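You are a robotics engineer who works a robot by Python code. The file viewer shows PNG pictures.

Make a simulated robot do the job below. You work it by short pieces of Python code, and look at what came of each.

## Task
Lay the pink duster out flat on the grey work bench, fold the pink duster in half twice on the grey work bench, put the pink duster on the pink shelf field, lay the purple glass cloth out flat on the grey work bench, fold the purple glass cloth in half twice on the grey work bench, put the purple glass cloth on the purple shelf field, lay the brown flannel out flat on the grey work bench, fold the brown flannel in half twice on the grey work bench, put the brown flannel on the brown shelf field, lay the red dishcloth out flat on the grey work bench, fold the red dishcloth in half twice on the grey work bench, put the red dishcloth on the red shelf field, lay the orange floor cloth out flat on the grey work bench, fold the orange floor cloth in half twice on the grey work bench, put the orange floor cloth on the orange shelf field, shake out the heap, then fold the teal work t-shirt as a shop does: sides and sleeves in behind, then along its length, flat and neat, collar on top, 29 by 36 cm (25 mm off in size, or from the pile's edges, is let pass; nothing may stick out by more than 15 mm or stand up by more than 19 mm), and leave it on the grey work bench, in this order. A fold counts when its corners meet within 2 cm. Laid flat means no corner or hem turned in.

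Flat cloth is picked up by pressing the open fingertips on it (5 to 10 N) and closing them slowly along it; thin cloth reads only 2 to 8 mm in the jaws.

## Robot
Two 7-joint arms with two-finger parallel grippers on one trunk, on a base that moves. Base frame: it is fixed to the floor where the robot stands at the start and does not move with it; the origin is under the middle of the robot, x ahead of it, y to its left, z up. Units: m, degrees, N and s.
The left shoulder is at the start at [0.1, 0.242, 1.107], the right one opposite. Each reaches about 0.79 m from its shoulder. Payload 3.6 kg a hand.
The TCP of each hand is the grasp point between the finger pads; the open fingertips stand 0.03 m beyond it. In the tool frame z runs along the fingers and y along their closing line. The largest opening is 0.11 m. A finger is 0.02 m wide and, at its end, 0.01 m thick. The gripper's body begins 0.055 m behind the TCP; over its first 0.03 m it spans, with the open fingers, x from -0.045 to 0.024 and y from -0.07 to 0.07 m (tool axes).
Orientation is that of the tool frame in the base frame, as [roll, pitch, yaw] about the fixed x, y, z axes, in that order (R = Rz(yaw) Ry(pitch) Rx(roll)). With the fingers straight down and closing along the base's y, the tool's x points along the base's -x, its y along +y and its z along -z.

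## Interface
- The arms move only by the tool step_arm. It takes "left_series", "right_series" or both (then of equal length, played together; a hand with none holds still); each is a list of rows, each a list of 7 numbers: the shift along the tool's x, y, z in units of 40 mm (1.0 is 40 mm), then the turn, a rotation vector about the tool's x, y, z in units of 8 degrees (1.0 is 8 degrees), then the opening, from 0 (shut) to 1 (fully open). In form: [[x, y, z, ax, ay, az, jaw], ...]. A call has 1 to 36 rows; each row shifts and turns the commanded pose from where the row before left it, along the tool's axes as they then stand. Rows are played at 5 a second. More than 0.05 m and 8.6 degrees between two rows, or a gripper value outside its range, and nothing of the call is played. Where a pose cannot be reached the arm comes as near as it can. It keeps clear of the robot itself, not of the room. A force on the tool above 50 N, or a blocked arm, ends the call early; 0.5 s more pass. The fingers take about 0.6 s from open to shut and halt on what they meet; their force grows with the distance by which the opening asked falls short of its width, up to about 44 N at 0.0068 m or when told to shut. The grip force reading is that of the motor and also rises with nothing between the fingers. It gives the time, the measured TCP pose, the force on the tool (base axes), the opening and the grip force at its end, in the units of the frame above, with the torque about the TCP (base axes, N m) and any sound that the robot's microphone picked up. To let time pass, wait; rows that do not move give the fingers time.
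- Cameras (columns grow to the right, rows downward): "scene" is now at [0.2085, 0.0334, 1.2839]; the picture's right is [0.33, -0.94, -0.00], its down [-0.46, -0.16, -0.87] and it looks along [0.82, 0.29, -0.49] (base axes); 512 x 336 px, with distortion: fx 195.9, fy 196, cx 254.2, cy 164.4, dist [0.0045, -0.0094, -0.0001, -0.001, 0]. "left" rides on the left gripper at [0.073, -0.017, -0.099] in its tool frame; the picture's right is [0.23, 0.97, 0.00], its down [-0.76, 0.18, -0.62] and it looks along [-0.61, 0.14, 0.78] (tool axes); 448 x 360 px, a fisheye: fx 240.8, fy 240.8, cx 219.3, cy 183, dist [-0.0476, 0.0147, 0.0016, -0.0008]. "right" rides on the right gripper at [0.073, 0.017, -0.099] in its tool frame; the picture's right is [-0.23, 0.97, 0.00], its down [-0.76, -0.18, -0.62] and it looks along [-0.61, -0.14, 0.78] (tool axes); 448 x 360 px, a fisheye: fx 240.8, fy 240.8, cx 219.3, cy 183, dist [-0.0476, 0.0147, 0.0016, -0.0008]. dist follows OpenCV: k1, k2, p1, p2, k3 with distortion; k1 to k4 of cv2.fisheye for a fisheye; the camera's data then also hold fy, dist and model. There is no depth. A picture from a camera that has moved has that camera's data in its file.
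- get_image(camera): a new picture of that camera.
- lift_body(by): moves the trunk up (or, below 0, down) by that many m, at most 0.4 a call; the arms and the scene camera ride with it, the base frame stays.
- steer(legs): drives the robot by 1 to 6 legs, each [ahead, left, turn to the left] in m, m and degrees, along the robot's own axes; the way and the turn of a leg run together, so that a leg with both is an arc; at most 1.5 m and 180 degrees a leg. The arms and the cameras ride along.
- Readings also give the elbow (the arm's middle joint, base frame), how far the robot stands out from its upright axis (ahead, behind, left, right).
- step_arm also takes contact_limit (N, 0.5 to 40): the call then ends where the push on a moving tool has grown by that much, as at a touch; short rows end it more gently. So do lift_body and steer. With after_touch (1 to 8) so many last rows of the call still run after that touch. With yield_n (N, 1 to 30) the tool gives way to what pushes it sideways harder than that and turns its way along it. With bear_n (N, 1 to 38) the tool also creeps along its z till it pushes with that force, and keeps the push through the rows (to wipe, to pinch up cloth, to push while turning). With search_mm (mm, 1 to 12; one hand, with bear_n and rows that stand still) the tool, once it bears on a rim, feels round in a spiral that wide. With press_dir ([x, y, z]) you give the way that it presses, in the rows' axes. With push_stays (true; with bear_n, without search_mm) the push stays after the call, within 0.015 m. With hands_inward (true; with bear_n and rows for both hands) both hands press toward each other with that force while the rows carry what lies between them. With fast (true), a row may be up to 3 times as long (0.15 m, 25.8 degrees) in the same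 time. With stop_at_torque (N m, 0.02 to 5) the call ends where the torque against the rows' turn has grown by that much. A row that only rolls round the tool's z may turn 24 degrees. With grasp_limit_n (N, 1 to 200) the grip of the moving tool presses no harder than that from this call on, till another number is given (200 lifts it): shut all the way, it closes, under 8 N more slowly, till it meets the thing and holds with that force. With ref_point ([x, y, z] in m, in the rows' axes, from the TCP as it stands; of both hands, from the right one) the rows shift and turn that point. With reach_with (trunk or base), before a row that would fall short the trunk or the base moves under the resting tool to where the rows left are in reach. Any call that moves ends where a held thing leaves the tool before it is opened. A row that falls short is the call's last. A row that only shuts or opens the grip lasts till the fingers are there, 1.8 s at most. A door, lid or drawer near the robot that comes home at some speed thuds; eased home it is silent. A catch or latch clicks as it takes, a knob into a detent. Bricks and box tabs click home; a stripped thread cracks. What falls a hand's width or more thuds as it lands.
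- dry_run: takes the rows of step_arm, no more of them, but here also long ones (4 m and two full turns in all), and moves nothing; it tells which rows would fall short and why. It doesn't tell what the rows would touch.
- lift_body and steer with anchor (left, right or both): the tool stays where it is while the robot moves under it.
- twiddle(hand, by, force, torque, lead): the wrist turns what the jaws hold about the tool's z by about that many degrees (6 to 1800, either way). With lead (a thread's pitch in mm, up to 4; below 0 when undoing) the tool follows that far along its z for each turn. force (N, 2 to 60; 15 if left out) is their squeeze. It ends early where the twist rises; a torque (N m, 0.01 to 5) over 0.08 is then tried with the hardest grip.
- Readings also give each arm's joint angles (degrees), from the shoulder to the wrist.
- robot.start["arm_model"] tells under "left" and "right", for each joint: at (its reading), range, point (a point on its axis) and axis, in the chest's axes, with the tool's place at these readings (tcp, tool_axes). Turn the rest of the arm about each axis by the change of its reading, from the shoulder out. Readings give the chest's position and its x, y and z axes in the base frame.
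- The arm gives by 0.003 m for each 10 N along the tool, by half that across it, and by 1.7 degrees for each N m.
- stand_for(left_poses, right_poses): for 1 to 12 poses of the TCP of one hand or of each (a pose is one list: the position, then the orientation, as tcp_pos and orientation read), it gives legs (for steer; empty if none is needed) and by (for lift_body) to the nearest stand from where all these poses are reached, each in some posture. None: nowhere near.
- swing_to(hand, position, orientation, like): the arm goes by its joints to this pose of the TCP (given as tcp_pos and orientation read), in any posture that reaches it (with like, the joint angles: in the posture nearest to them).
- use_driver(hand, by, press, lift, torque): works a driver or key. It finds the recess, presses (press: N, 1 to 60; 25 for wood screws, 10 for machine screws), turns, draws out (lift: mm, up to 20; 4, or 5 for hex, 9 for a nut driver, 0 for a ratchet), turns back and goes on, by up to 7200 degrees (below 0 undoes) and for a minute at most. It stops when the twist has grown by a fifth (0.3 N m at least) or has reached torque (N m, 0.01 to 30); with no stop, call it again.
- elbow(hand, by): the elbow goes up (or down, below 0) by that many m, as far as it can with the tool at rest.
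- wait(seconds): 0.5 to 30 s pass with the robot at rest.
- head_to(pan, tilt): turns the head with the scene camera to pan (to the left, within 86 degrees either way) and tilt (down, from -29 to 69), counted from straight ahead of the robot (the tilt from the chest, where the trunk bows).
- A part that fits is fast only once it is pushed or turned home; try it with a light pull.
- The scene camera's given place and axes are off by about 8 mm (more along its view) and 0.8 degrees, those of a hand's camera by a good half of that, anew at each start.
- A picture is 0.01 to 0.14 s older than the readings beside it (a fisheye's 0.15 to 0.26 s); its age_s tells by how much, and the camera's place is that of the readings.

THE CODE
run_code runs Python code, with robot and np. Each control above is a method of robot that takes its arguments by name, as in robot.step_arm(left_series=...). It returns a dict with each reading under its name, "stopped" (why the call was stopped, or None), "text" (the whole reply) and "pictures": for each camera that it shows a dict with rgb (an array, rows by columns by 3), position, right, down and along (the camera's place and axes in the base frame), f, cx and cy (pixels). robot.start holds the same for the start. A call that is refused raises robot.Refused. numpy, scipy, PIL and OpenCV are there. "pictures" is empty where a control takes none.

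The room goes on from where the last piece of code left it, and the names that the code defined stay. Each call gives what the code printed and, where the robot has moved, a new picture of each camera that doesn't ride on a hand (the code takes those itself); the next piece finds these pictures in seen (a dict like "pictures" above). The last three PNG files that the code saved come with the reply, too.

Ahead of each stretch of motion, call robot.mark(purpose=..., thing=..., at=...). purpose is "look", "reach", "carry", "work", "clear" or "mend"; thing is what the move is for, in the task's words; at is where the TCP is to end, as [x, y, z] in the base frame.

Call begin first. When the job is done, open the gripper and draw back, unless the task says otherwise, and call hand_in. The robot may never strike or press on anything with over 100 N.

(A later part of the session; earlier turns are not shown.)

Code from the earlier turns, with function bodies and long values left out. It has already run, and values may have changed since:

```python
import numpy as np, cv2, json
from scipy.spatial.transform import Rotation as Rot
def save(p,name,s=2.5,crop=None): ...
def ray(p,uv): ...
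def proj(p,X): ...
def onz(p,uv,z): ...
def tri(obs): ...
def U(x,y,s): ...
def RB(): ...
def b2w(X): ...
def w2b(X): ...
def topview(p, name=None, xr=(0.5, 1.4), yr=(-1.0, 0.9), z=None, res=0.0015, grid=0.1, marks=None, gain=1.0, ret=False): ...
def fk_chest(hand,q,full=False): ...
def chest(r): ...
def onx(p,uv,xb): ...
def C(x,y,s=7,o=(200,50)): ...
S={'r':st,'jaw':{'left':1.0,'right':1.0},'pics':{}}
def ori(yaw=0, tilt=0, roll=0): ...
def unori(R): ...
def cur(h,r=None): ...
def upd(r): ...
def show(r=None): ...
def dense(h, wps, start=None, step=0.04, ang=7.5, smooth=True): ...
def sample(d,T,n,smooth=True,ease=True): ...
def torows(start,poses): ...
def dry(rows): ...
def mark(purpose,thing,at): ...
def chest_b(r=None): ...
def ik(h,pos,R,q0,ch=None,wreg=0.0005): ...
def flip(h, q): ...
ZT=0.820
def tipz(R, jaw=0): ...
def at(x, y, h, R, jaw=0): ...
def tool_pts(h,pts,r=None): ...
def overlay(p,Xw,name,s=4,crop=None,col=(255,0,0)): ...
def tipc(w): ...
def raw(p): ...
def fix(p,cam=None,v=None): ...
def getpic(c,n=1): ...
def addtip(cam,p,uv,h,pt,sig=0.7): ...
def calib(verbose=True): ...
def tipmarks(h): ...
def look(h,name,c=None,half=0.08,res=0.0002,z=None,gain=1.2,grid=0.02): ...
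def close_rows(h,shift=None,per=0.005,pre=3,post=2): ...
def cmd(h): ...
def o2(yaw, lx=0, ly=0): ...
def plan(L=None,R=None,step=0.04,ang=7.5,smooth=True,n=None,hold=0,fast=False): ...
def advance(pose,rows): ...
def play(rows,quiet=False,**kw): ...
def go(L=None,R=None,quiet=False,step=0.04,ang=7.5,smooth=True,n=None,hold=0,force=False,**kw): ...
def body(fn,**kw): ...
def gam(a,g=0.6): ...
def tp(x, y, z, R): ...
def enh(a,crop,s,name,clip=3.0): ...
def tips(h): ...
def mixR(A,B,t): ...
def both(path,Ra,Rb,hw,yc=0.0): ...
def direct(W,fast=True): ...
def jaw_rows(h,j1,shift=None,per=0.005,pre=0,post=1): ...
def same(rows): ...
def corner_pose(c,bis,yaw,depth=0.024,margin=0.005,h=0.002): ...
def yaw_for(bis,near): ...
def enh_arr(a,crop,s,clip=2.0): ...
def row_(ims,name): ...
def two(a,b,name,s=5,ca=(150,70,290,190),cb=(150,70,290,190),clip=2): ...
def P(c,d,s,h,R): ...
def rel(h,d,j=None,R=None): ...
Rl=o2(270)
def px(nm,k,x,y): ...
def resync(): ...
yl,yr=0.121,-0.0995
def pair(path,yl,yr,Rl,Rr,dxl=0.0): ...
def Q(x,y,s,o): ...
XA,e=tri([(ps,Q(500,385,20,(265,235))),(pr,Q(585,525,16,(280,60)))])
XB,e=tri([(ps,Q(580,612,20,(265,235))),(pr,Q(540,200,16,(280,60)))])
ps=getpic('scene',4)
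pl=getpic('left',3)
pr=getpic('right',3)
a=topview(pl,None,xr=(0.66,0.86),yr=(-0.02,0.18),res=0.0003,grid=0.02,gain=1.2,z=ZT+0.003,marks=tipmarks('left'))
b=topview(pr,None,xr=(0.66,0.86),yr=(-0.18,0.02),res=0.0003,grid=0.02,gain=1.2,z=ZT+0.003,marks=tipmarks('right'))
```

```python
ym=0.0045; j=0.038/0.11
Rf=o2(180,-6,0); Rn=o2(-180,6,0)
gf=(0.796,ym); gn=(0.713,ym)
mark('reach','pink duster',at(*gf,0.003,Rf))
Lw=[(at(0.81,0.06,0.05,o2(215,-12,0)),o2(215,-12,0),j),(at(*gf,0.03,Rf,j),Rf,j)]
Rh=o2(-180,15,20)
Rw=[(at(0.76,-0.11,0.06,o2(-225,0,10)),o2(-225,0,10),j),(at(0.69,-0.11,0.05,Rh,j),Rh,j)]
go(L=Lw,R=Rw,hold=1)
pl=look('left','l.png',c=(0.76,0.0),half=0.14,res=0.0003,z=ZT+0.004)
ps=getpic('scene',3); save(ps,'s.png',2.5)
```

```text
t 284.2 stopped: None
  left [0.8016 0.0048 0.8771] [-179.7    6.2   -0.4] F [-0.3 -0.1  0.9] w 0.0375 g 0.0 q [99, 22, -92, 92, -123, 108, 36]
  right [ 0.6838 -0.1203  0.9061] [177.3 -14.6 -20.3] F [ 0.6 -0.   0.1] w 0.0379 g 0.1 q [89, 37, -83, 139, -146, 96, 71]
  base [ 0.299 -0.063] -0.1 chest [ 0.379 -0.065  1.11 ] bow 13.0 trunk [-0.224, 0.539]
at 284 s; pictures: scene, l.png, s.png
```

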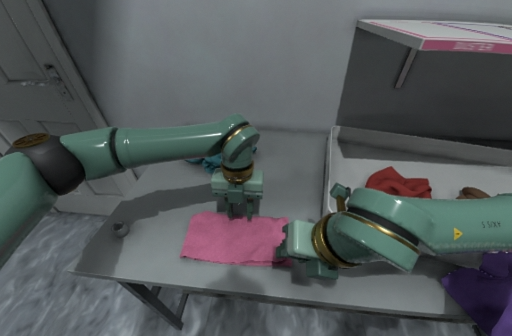

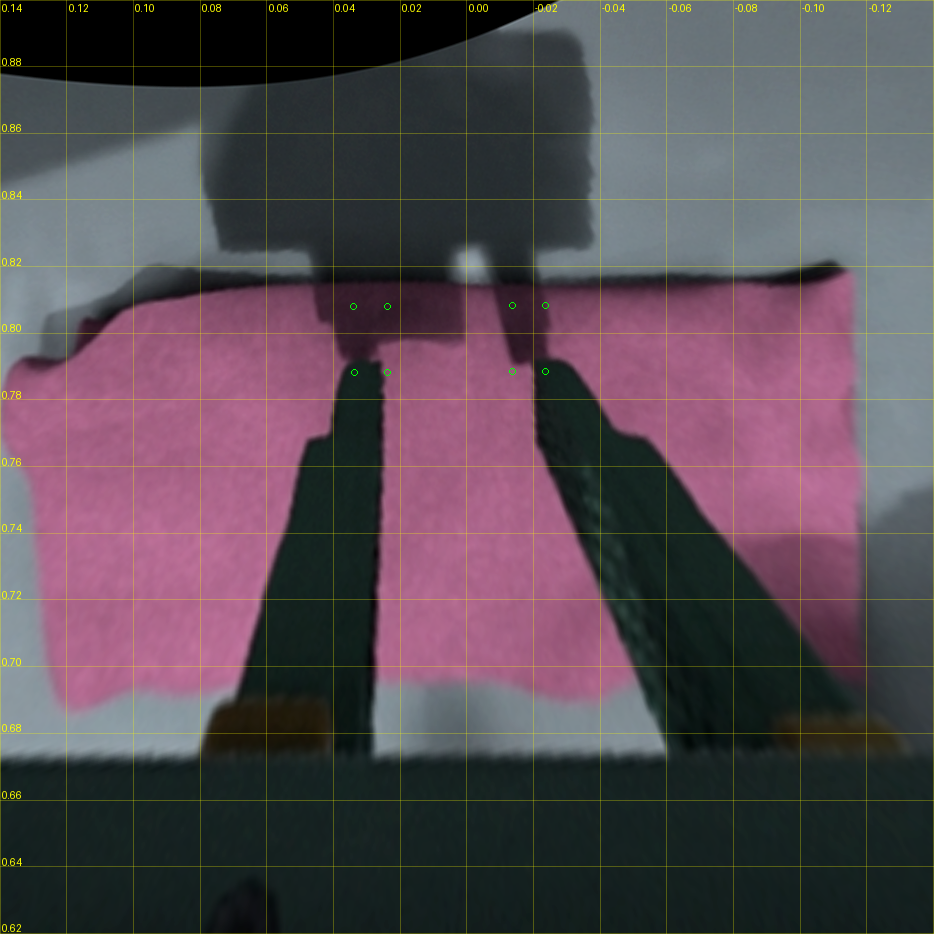

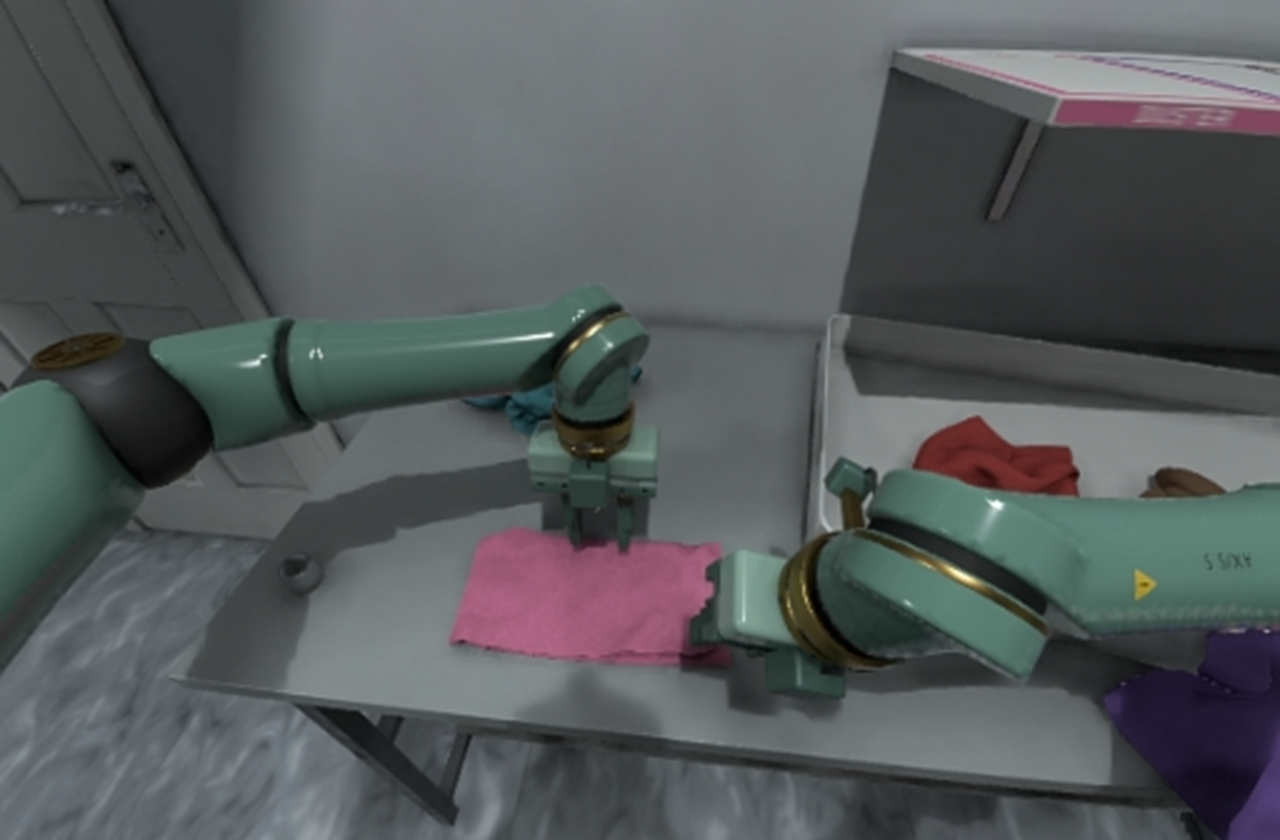

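```python
def to_tip(h,x,y,hh,R=None,j=None):
    # a target relative to the measured pose, so that drift of the commanded pose drops out
    p,R0_=cur(h); pc,Rc=cmd(h); R=Rc if R is None else R; j=S['jaw'][h] if j is None else j
    return (at(x,y,hh,R,j)+(pc-p),R,j)
mark('work','pink duster',at(*gf,0.003,Rf))
go(L=[to_tip('left',0.795,ym,0.004)],quiet=True,step=0.02)
play({'left':close_rows('left',pre=4,post=2)},bear_n=8)
pl=look('left','l.png',c=(0.76,0.0),half=0.14,res=0.0003,z=ZT+0.004)
ps=getpic('scene',3); enh(ps['rgb'],(150,170,330,300),6,'s.png',2.0)
```

```text
t 289.5 stopped: None
  left [0.7963 0.0054 0.8517] [-179.5    5.9   -0.3] F [1.2 0.9 8.5] w 0.0023 g 44.1 q [96, 22, -92, 93, -125, 106, 38]
  right [ 0.6847 -0.1212  0.9075] [177.2 -14.6 -20.3] F [ 0.2  0.7 -0.3] w 0.0379 g 0.1 q [89, 37, -83, 138, -146, 96, 71]
  base [ 0.299 -0.063] -0.1 chest [ 0.379 -0.065  1.11 ] bow 13.0 trunk [-0.224, 0.539]
at 290 s; pictures: scene, l.png, s.png
```

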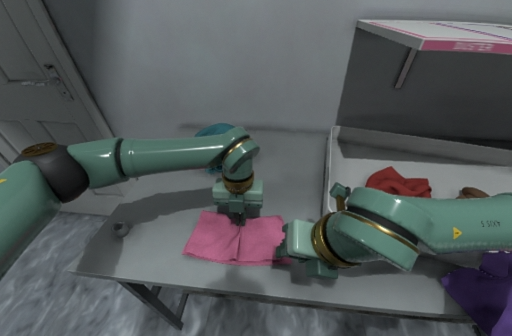

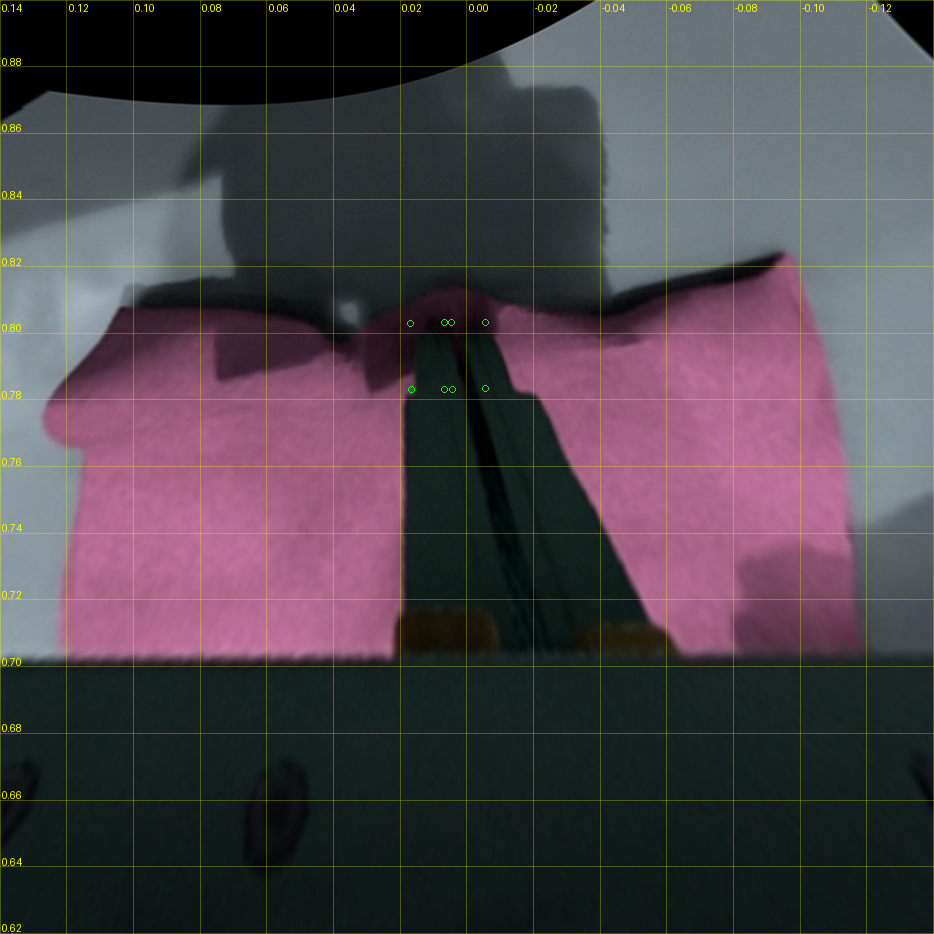

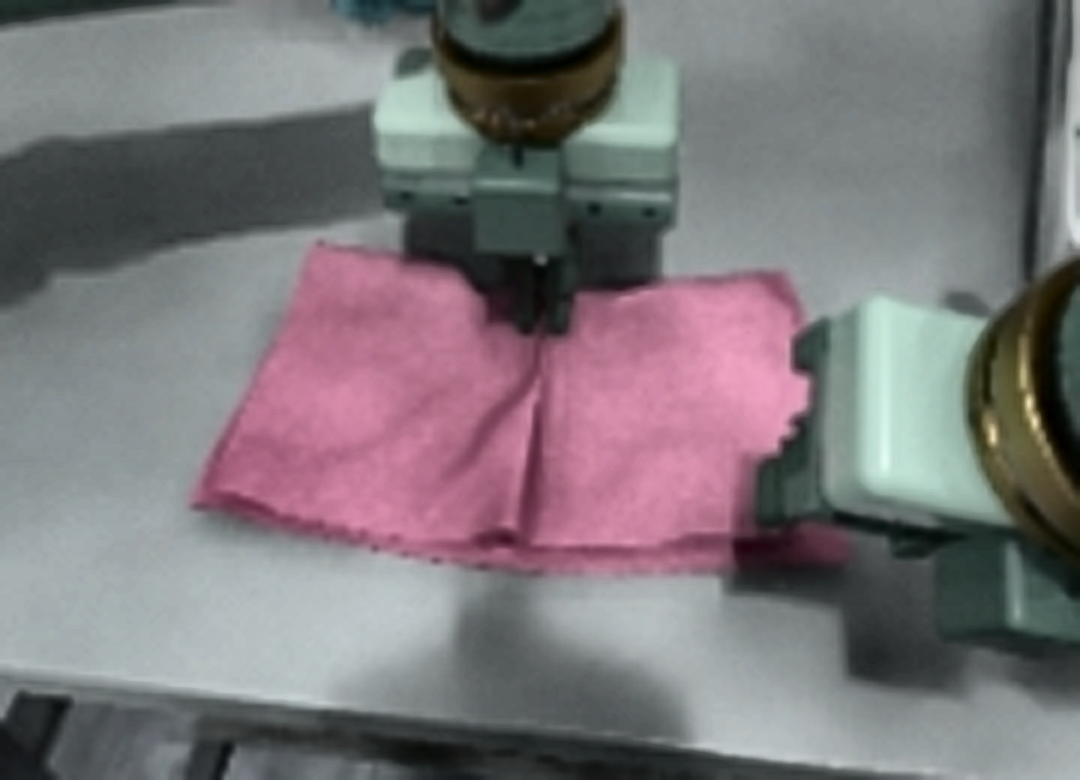

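```python
Rf2=o2(180,-28,-5); Rn=o2(-180,6,0); j=0.04/0.11
t=tips('left'); print(t)
mark('reach','pink duster',at(0.70,0.003,0.003,Rn))
W=dict(L=[(tp(t[0],t[1],ZT+0.008,Rf2),Rf2,0),(tp(t[0],t[1],ZT+0.008,Rf2),Rf2,0)],R=[(at(0.69,-0.05,0.045,o2(-180,10,8),j),o2(-180,10,8),j),(at(0.698,0.003,0.028,Rn,j),Rn,j)])
go(**W,hold=1,step=0.03)
pr=look('right','r.png',c=(0.73,0.0),half=0.10,res=0.00025,z=ZT+0.003)
ps=getpic('scene',3); save(ps,'s.png',2.5)
```

```text
[0.79319843 0.0055309  0.82185932]
t 291.3 stopped: None
  left [0.8063 0.0067 0.8523] [178.5  28.1   5.4] F [0.8 0.6 3.5] w 0.002 g 44.4 q [95, 16, -94, 69, -108, 117, 14]
  right [0.698  0.0015 0.877 ] [179.9  -5.7   0. ] F [ 0.2 -0.1  0.5] w 0.0397 g 0.1 q [97, 2, -92, 104, -138, 111, 66]
  base [ 0.299 -0.063] -0.1 chest [ 0.379 -0.065  1.11 ] bow 13.0 trunk [-0.224, 0.539]
at 292 s; pictures: scene, r.png, s.png
```

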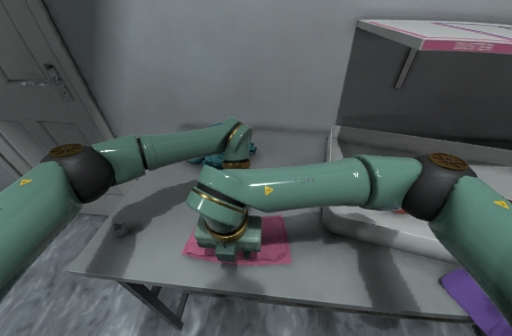

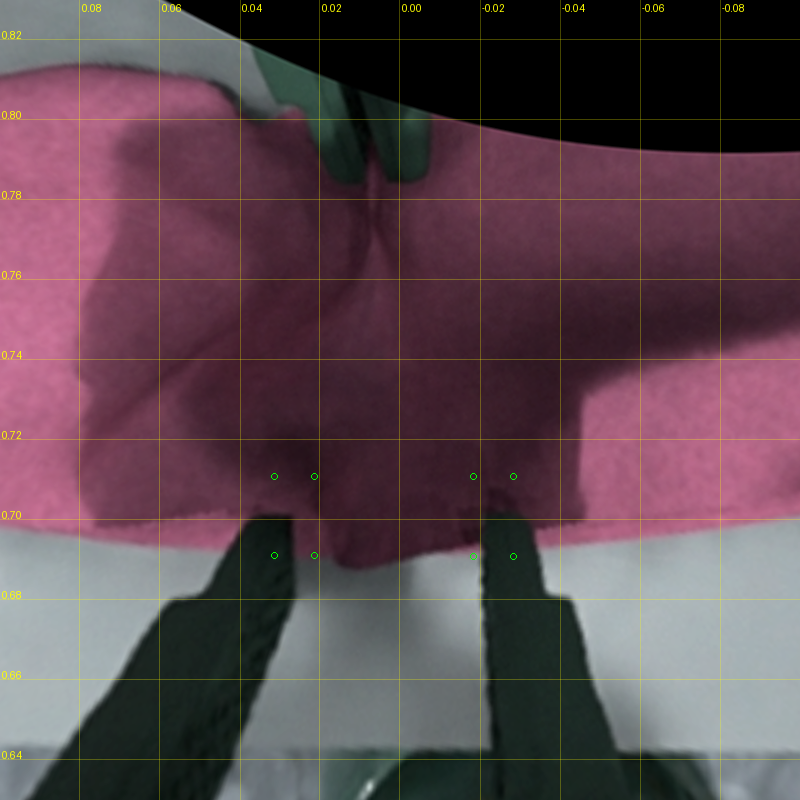

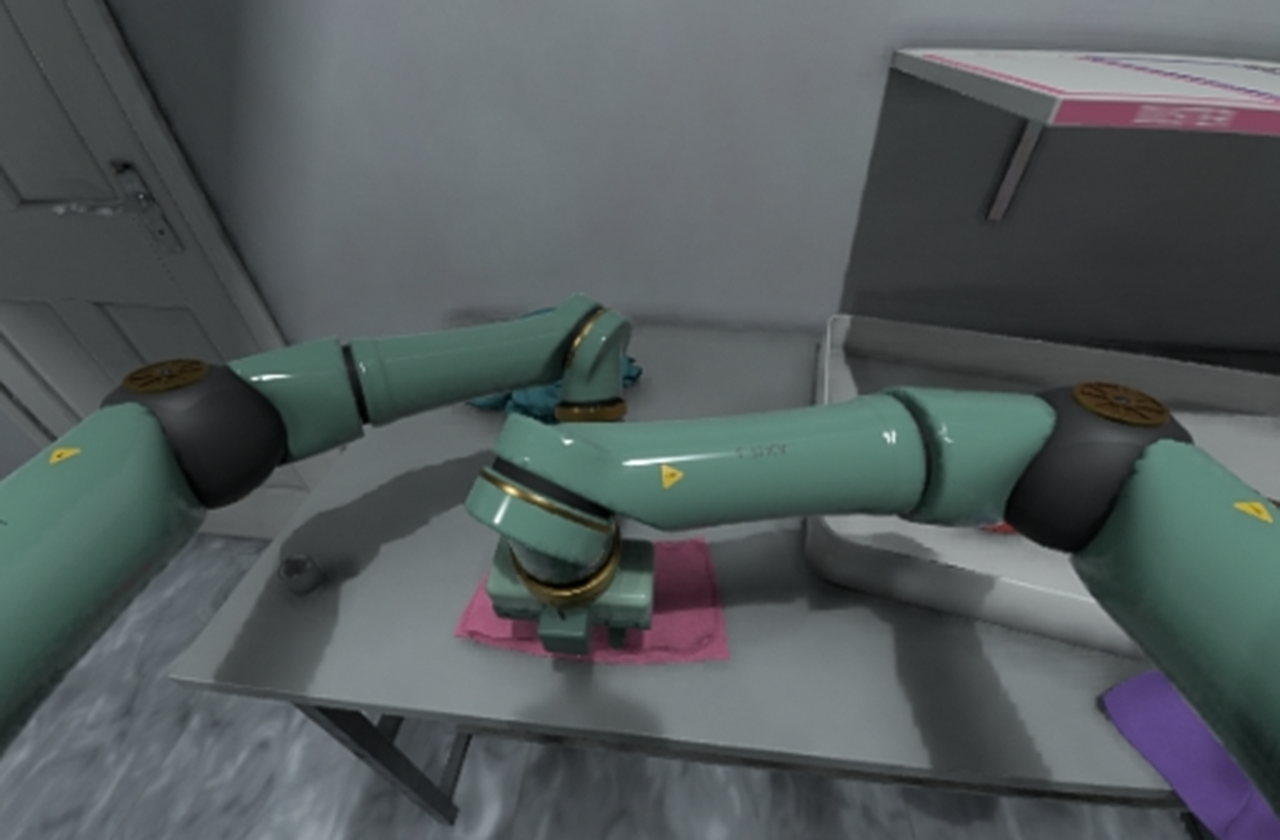

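```python
Rn=o2(-180,3,0)
mark('work','pink duster',at(0.698,0.005,0.003,Rn))
go(R=[to_tip('right',0.698,0.005,0.003,Rn)],quiet=True,step=0.02)
play({'right':close_rows('right',pre=4,post=2)},bear_n=8)
pr=look('right','r.png',c=(0.73,0.0),half=0.13,res=0.0003,z=ZT+0.003)
ps=getpic('scene',3); enh(ps['rgb'],(150,170,330,300),6,'s.png',2.0)
```

```text
t 300.9 stopped: None
  left [0.8058 0.0065 0.8522] [178.5  28.1   5.4] F [-0.3  0.9  4.7] w 0.002 g 44.1 q [95, 16, -94, 69, -108, 117, 14]
  right [0.6949 0.0067 0.8514] [179.8  -3.3   0.3] F [ 0.8 -1.1  6.1] w 0.0021 g 43.6 q [94, 1, -93, 101, -138, 109, 66]
  base [ 0.299 -0.063] -0.1 chest [ 0.379 -0.065  1.11 ] bow 13.0 trunk [-0.224, 0.539]
at 301 s; pictures: scene, r.png, s.png
```

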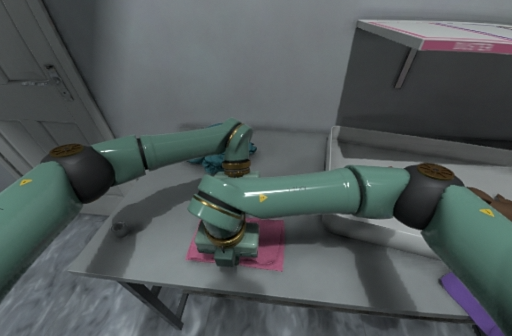

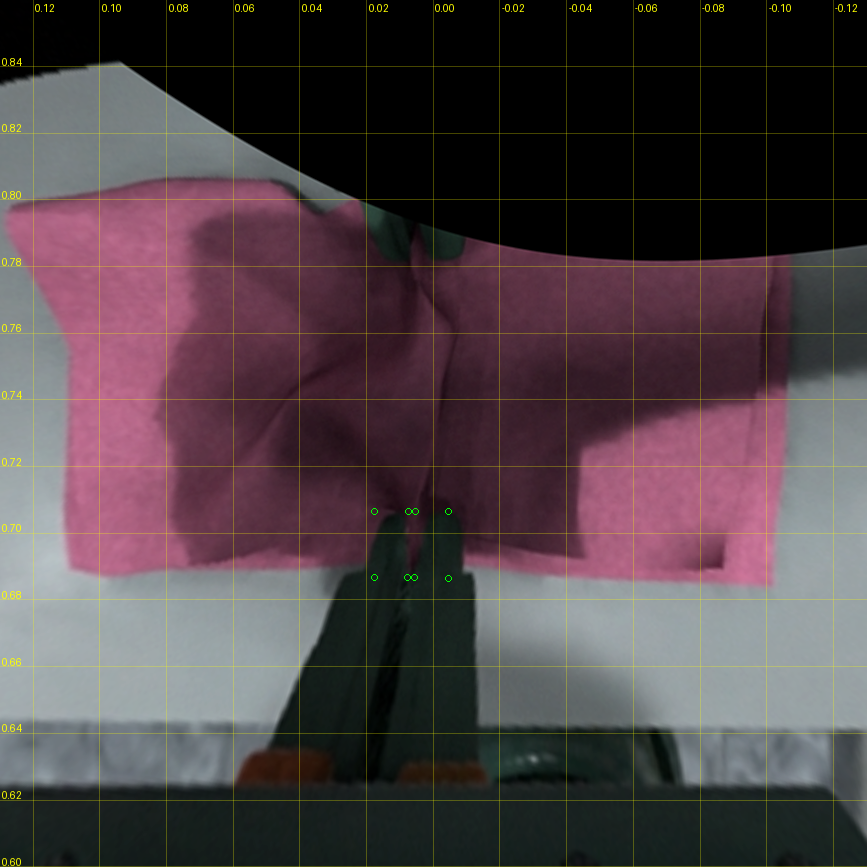

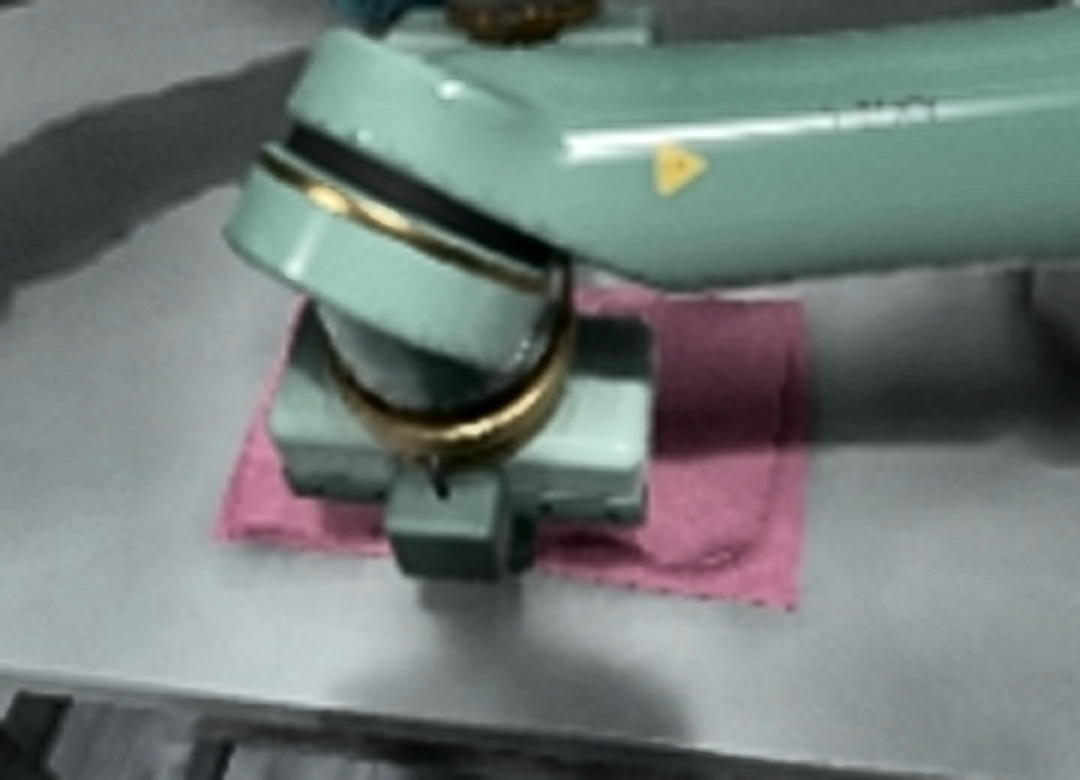

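```python
tl,tr=tips('left'),tips('right'); print(tl,tr,np.linalg.norm(tl-tr))
hw2=np.linalg.norm((tl-tr)[:2])/2
RA=o2(180,-25,0); RBn=o2(-180,10,0)
def orbit(path,hw,RA,RB_):
    L=[];R=[]
    for x,y,h,phi,lx in path:
        Z=Rot.from_euler('z',phi,degrees=True).as_matrix(); A=Rot.from_rotvec(np.radians([0,-lx,0])).as_matrix()
        d=Z[:2,0]*hw
        L.append((tp(x+d[0],y+d[1],ZT+h,A@Z@RA),A@Z@RA,0)); R.append((tp(x-d[0],y-d[1],ZT+h,A@Z@RB_),A@Z@RB_,0))
    return dict(L=L,R=R)
c0=(tl+tr)/2
full=[(c0[0],c0[1],0.07,0,0),(c0[0]-0.005,c0[1],0.135,10,0),(0.71,0.0,0.16,35,0),(0.66,-0.02,0.16,62,-5),(0.61,-0.04,0.145,85,-12),(0.598,-0.04,0.085,90,-20),(0.63,-0.04,0.058,90,-25),(0.68,-0.04,0.035,90,-30),(0.80,-0.04,0.02,90,-30)]
W=orbit(full,hw2,RA,RBn); print(dry(plan(**W)))
mark('work','pink duster',W['L'][1][0])
go(**orbit(full[:1],hw2,RA,RBn),step=0.025,hold=1)
ps=getpic('scene',3); pl=getpic('left',3); pr=getpic('right',3); enh(ps['rgb'],(150,170,330,300),6,'s.png',2.0)
two(pl,pr,'two.png',s=2.5,ca=(40,0,400,260),cb=(40,0,400,260),clip=2)
```

```text
[0.79170968 0.00399988 0.82585364] [0.69660026 0.00658427 0.82145016] 0.0952463770955331
every row is in reach
t 302.2 stopped: None
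  left [0.8041 0.0015 0.9131] [179.9  25.5   0.5] F [-0.6 -0.   0.1] w 0.002 g 44.4 q [104, 16, -95, 73, -109, 122, 16]
  right [0.6923 0.0032 0.9173] [179.9  -9.6  -0.4] F [-0.3  0.6 -0.5] w 0.0021 g 43.8 q [102, 1, -90, 107, -137, 114, 68]
  base [ 0.299 -0.063] -0.1 chest [ 0.379 -0.065  1.11 ] bow 13.0 trunk [-0.224, 0.539]
at 302 s; pictures: scene, s.png, two.png
```

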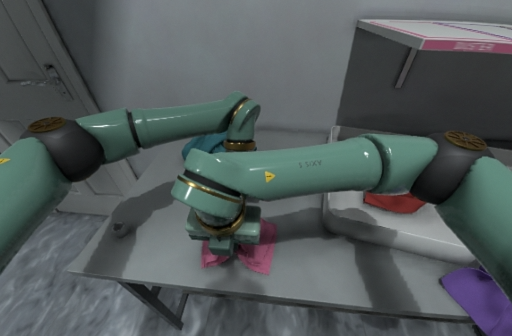

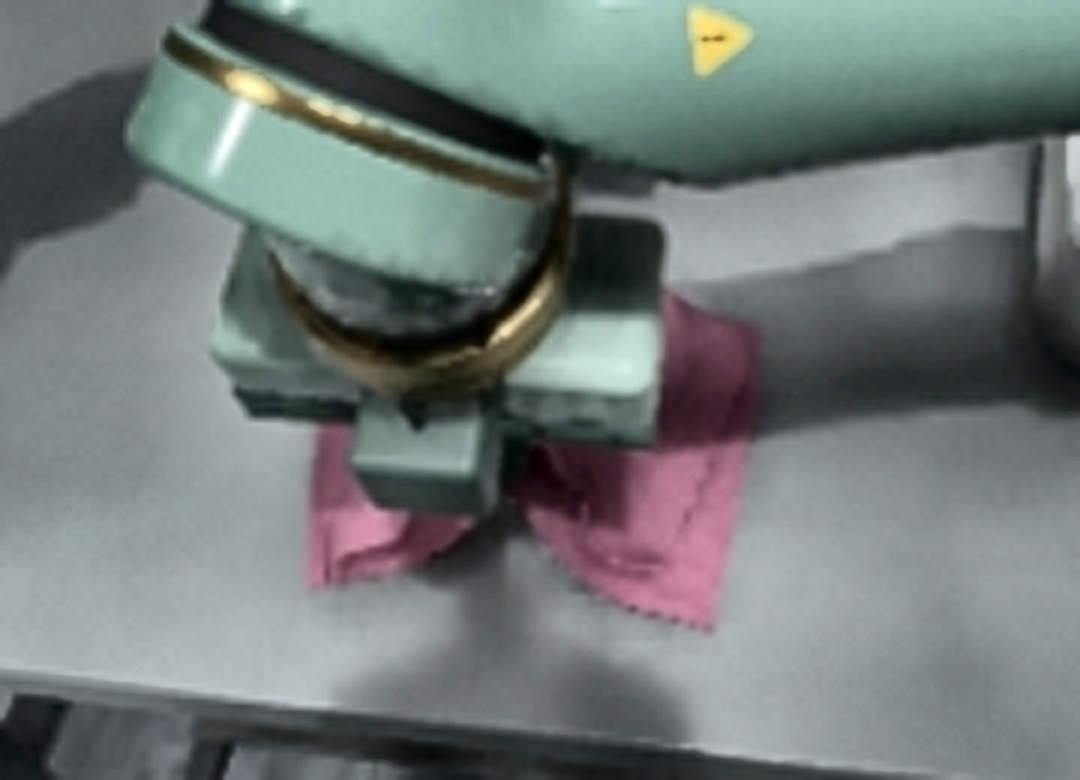

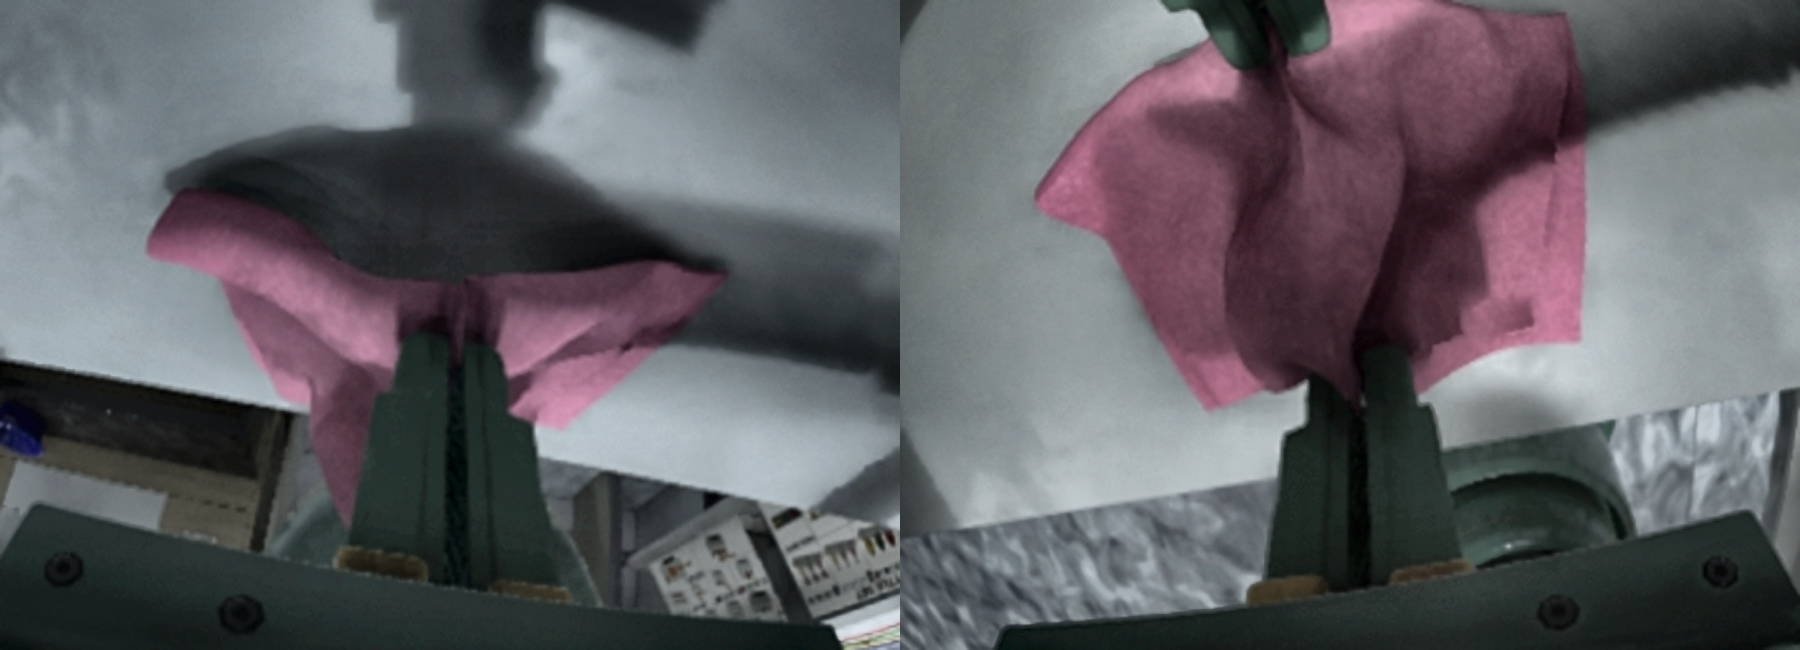

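```python
hw2=0.0515
mark('work','pink duster',orbit(full[5:6],hw2,RA,RBn)['L'][0][0])
go(**orbit(full[1:6],hw2,RA,RBn),step=0.028,ang=6,hold=3)
ps=getpic('scene',3); pl=getpic('left',3); pr=getpic('right',3); save(ps,'s.png',2.5)
two(pl,pr,'two.png',s=2.5,ca=(40,0,400,260),cb=(40,0,400,260),clip=2)
```

```text
t 306.7 stopped: None
  left [0.6061 0.0224 0.9268] [-81.   23.8 -22.3] F [ 0.7 -1.4 -0.5] w 0.002 g 43.9 q [73, 44, -61, 137, -111, 102, 151]
  right [ 0.6093 -0.0974  0.9315] [-93.6  -9.6 -21.1] F [-0.5  0.5 -0.3] w 0.0021 g 43.6 q [97, 26, -83, 126, -104, 100, -20]
  base [ 0.299 -0.063] -0.1 chest [ 0.381 -0.065  1.108] bow 13.1 trunk [-0.224, 0.539]
at 307 s; pictures: scene, s.png, two.png
```

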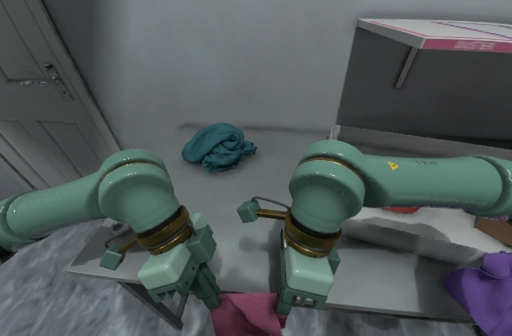

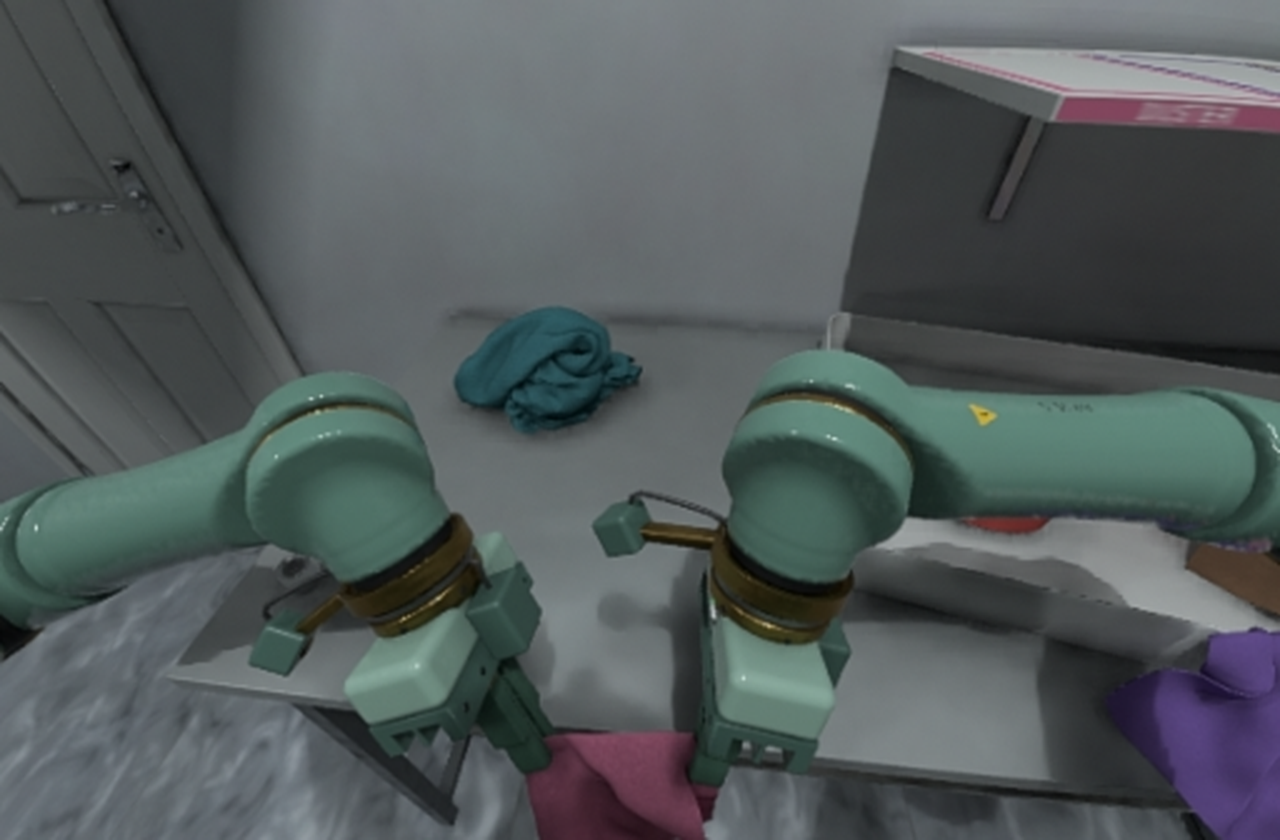

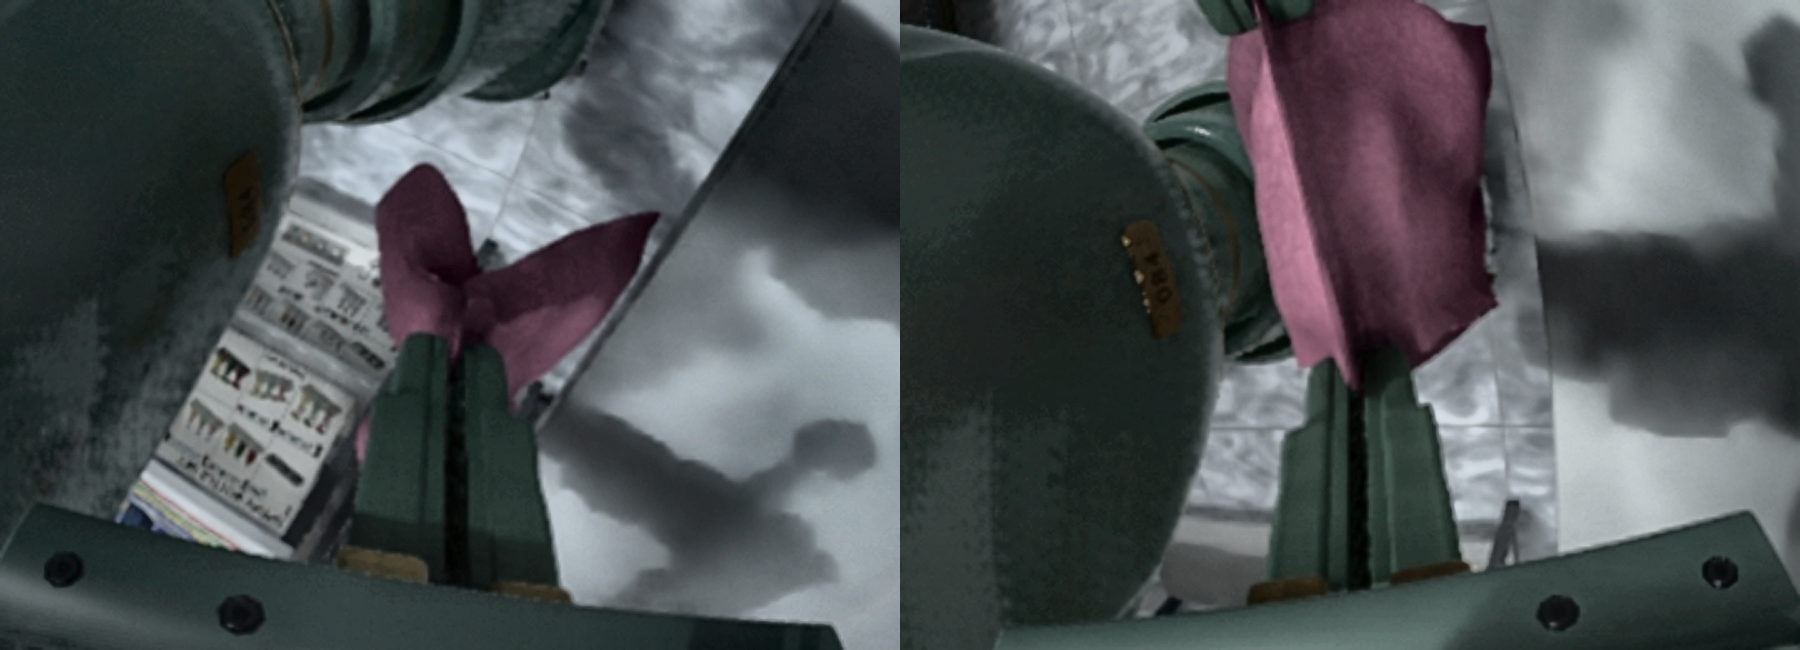

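```python
X,e=tri([(pl,Q(658,212,2.5,(40,0))),(pr,Q(585,25,2.5,(40,0)))]); print(w2b(X).round(3),e)
path=[(0.592,-0.04,0.055,90,-22),(0.612,-0.04,0.038,90,-26),(0.68,-0.04,0.03,90,-30),(0.75,-0.04,0.024,90,-30),(0.80,-0.04,0.022,90,-30)]
RA=o2(180,-20,0)
W=orbit(path,hw2,RA,RBn)
mark('work','pink duster',W['L'][-1][0])
go(**W,step=0.02,ang=6,hold=1)
ps=getpic('scene',3); pl=getpic('left',3); pr=getpic('right',3); enh(ps['rgb'],(190,180,320,290),8,'s.png',2.0)
two(pl,pr,'two.png',s=2.5,ca=(40,0,400,260),cb=(40,0,400,260),clip=2)
```

```text
[0.63  0.01  0.793] [0.11768749705802126, 0.10811739435152166]
t 309.9 stopped: None
  left [0.814  0.0219 0.8647] [-79.4  17.6 -32. ] F [-0.1 -0.4  0.6] w 0.002 g 43.8 q [87, 24, -79, 72, -108, 115, 105]
  right [ 0.8146 -0.0984  0.8626] [-95.   -8.7 -30.9] F [-0.2 -0.2  0.1] w 0.0019 g 43.7 q [98, 10, -97, 62, -97, 112, -75]
  base [ 0.299 -0.063] -0.1 chest [ 0.381 -0.065  1.108] bow 13.1 trunk [-0.224, 0.539]
at 310 s; pictures: scene, s.png, two.png
```

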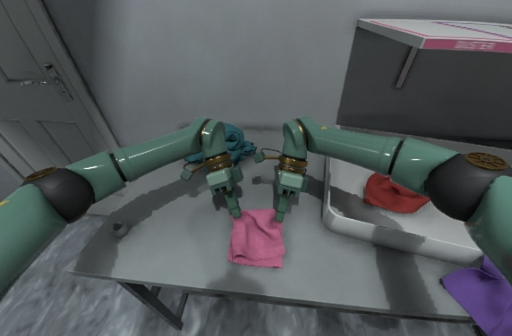

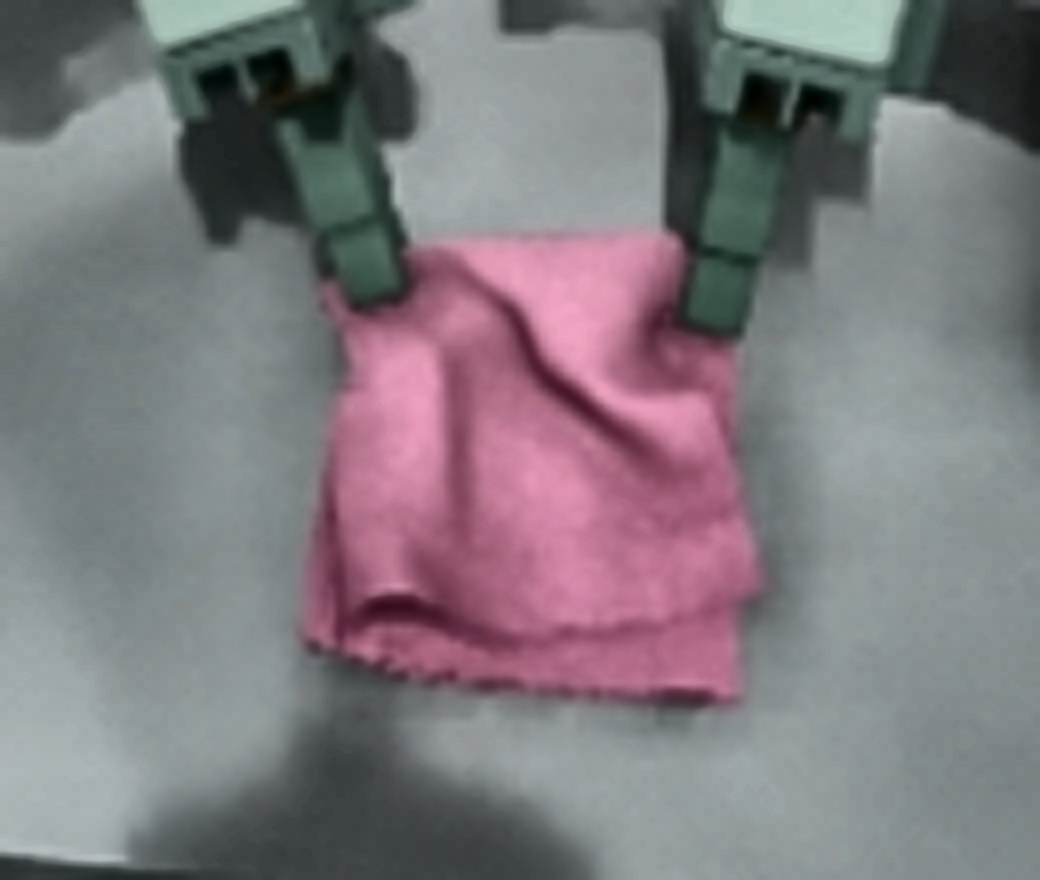

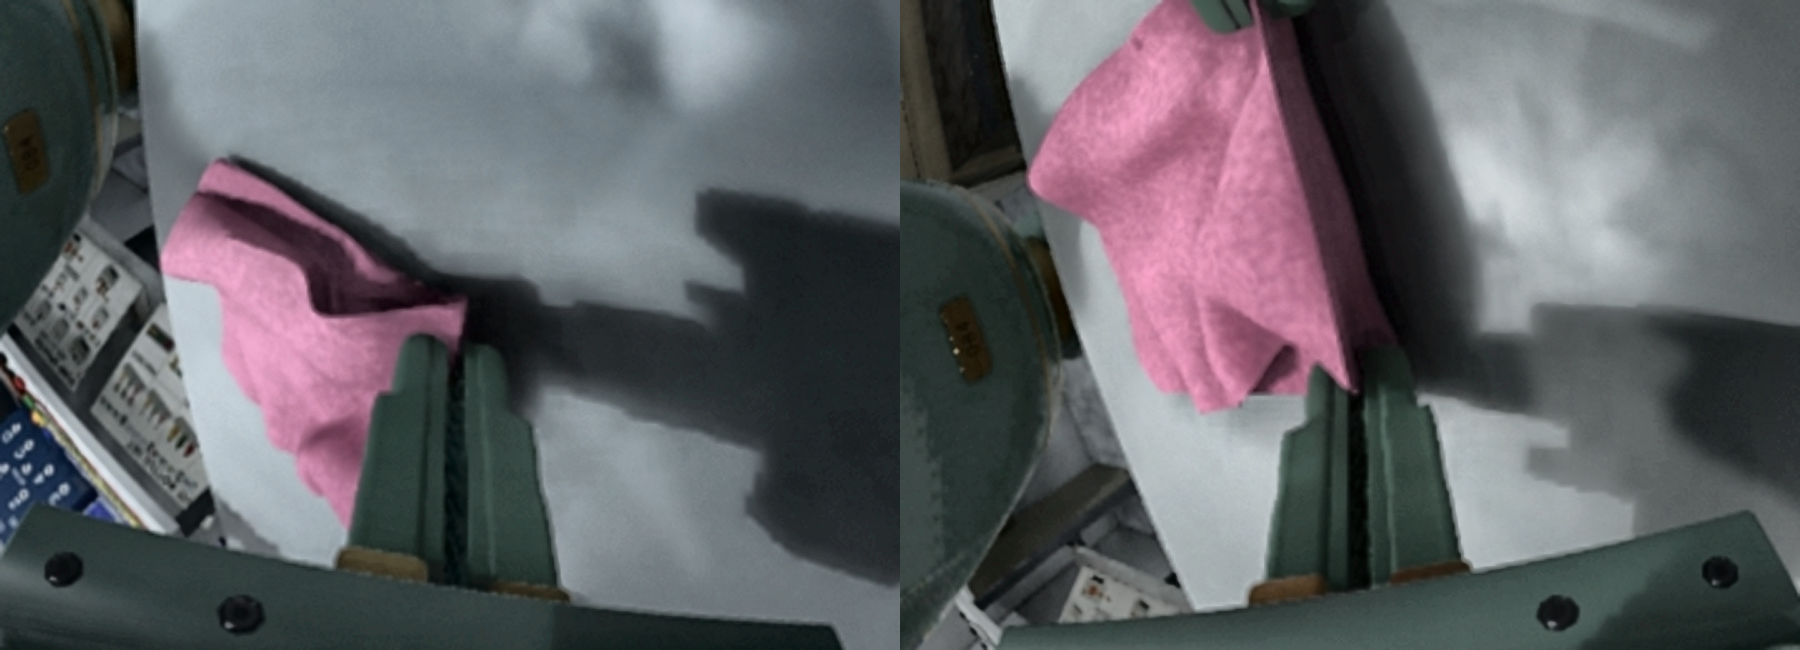

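```python
mark('clear','pink duster',tp(0.83,0.02,ZT+0.06,Rl))
go(L=[rel('left',[0.0,0,-0.003],0.17),rel('left',[0.004,0.002,0.002],0.17),rel('left',[0.012,0.02,0.045],0.2)],R=[rel('right',[0.0,0,-0.002],0.17),rel('right',[0.004,-0.002,0.003],0.17),rel('right',[0.012,-0.03,0.045],0.2)],step=0.012,hold=2)
ps=getpic('scene',4); pl=getpic('left',3); pr=getpic('right',3); enh(ps['rgb'],(210,190,310,280),10,'s.png',2.0)
two(pl,pr,'two.png',s=3.5,ca=(60,20,300,240),cb=(60,0,300,220),clip=2)
a=topview(ps,None,xr=(0.66,0.86),yr=(-0.14,0.06),res=0.0003,grid=0.02,gain=1.2,z=ZT+0.004)
b=topview(pr,None,xr=(0.66,0.86),yr=(-0.14,0.06),res=0.0003,grid=0.02,gain=1.2,z=ZT+0.004,marks=tipmarks('right'))
row_([a,b],'t.png')
```

```text
t 312.4 stopped: None
  left [0.8263 0.0394 0.9094] [-79.4  17.6 -32. ] F [0.8 0.1 0.8] w 0.0209 g 0.1 q [92, 26, -79, 71, -106, 121, 102]
  right [ 0.8278 -0.1262  0.908 ] [-95.1  -8.7 -30.8] F [ 0.5  0.5 -1.3] w 0.0213 g 0.0 q [104, 14, -98, 63, -96, 118, -79]
  base [ 0.299 -0.063] -0.1 chest [ 0.381 -0.065  1.107] bow 13.1 trunk [-0.224, 0.539]
at 312 s; pictures: scene, s.png, two.png, t.png
```

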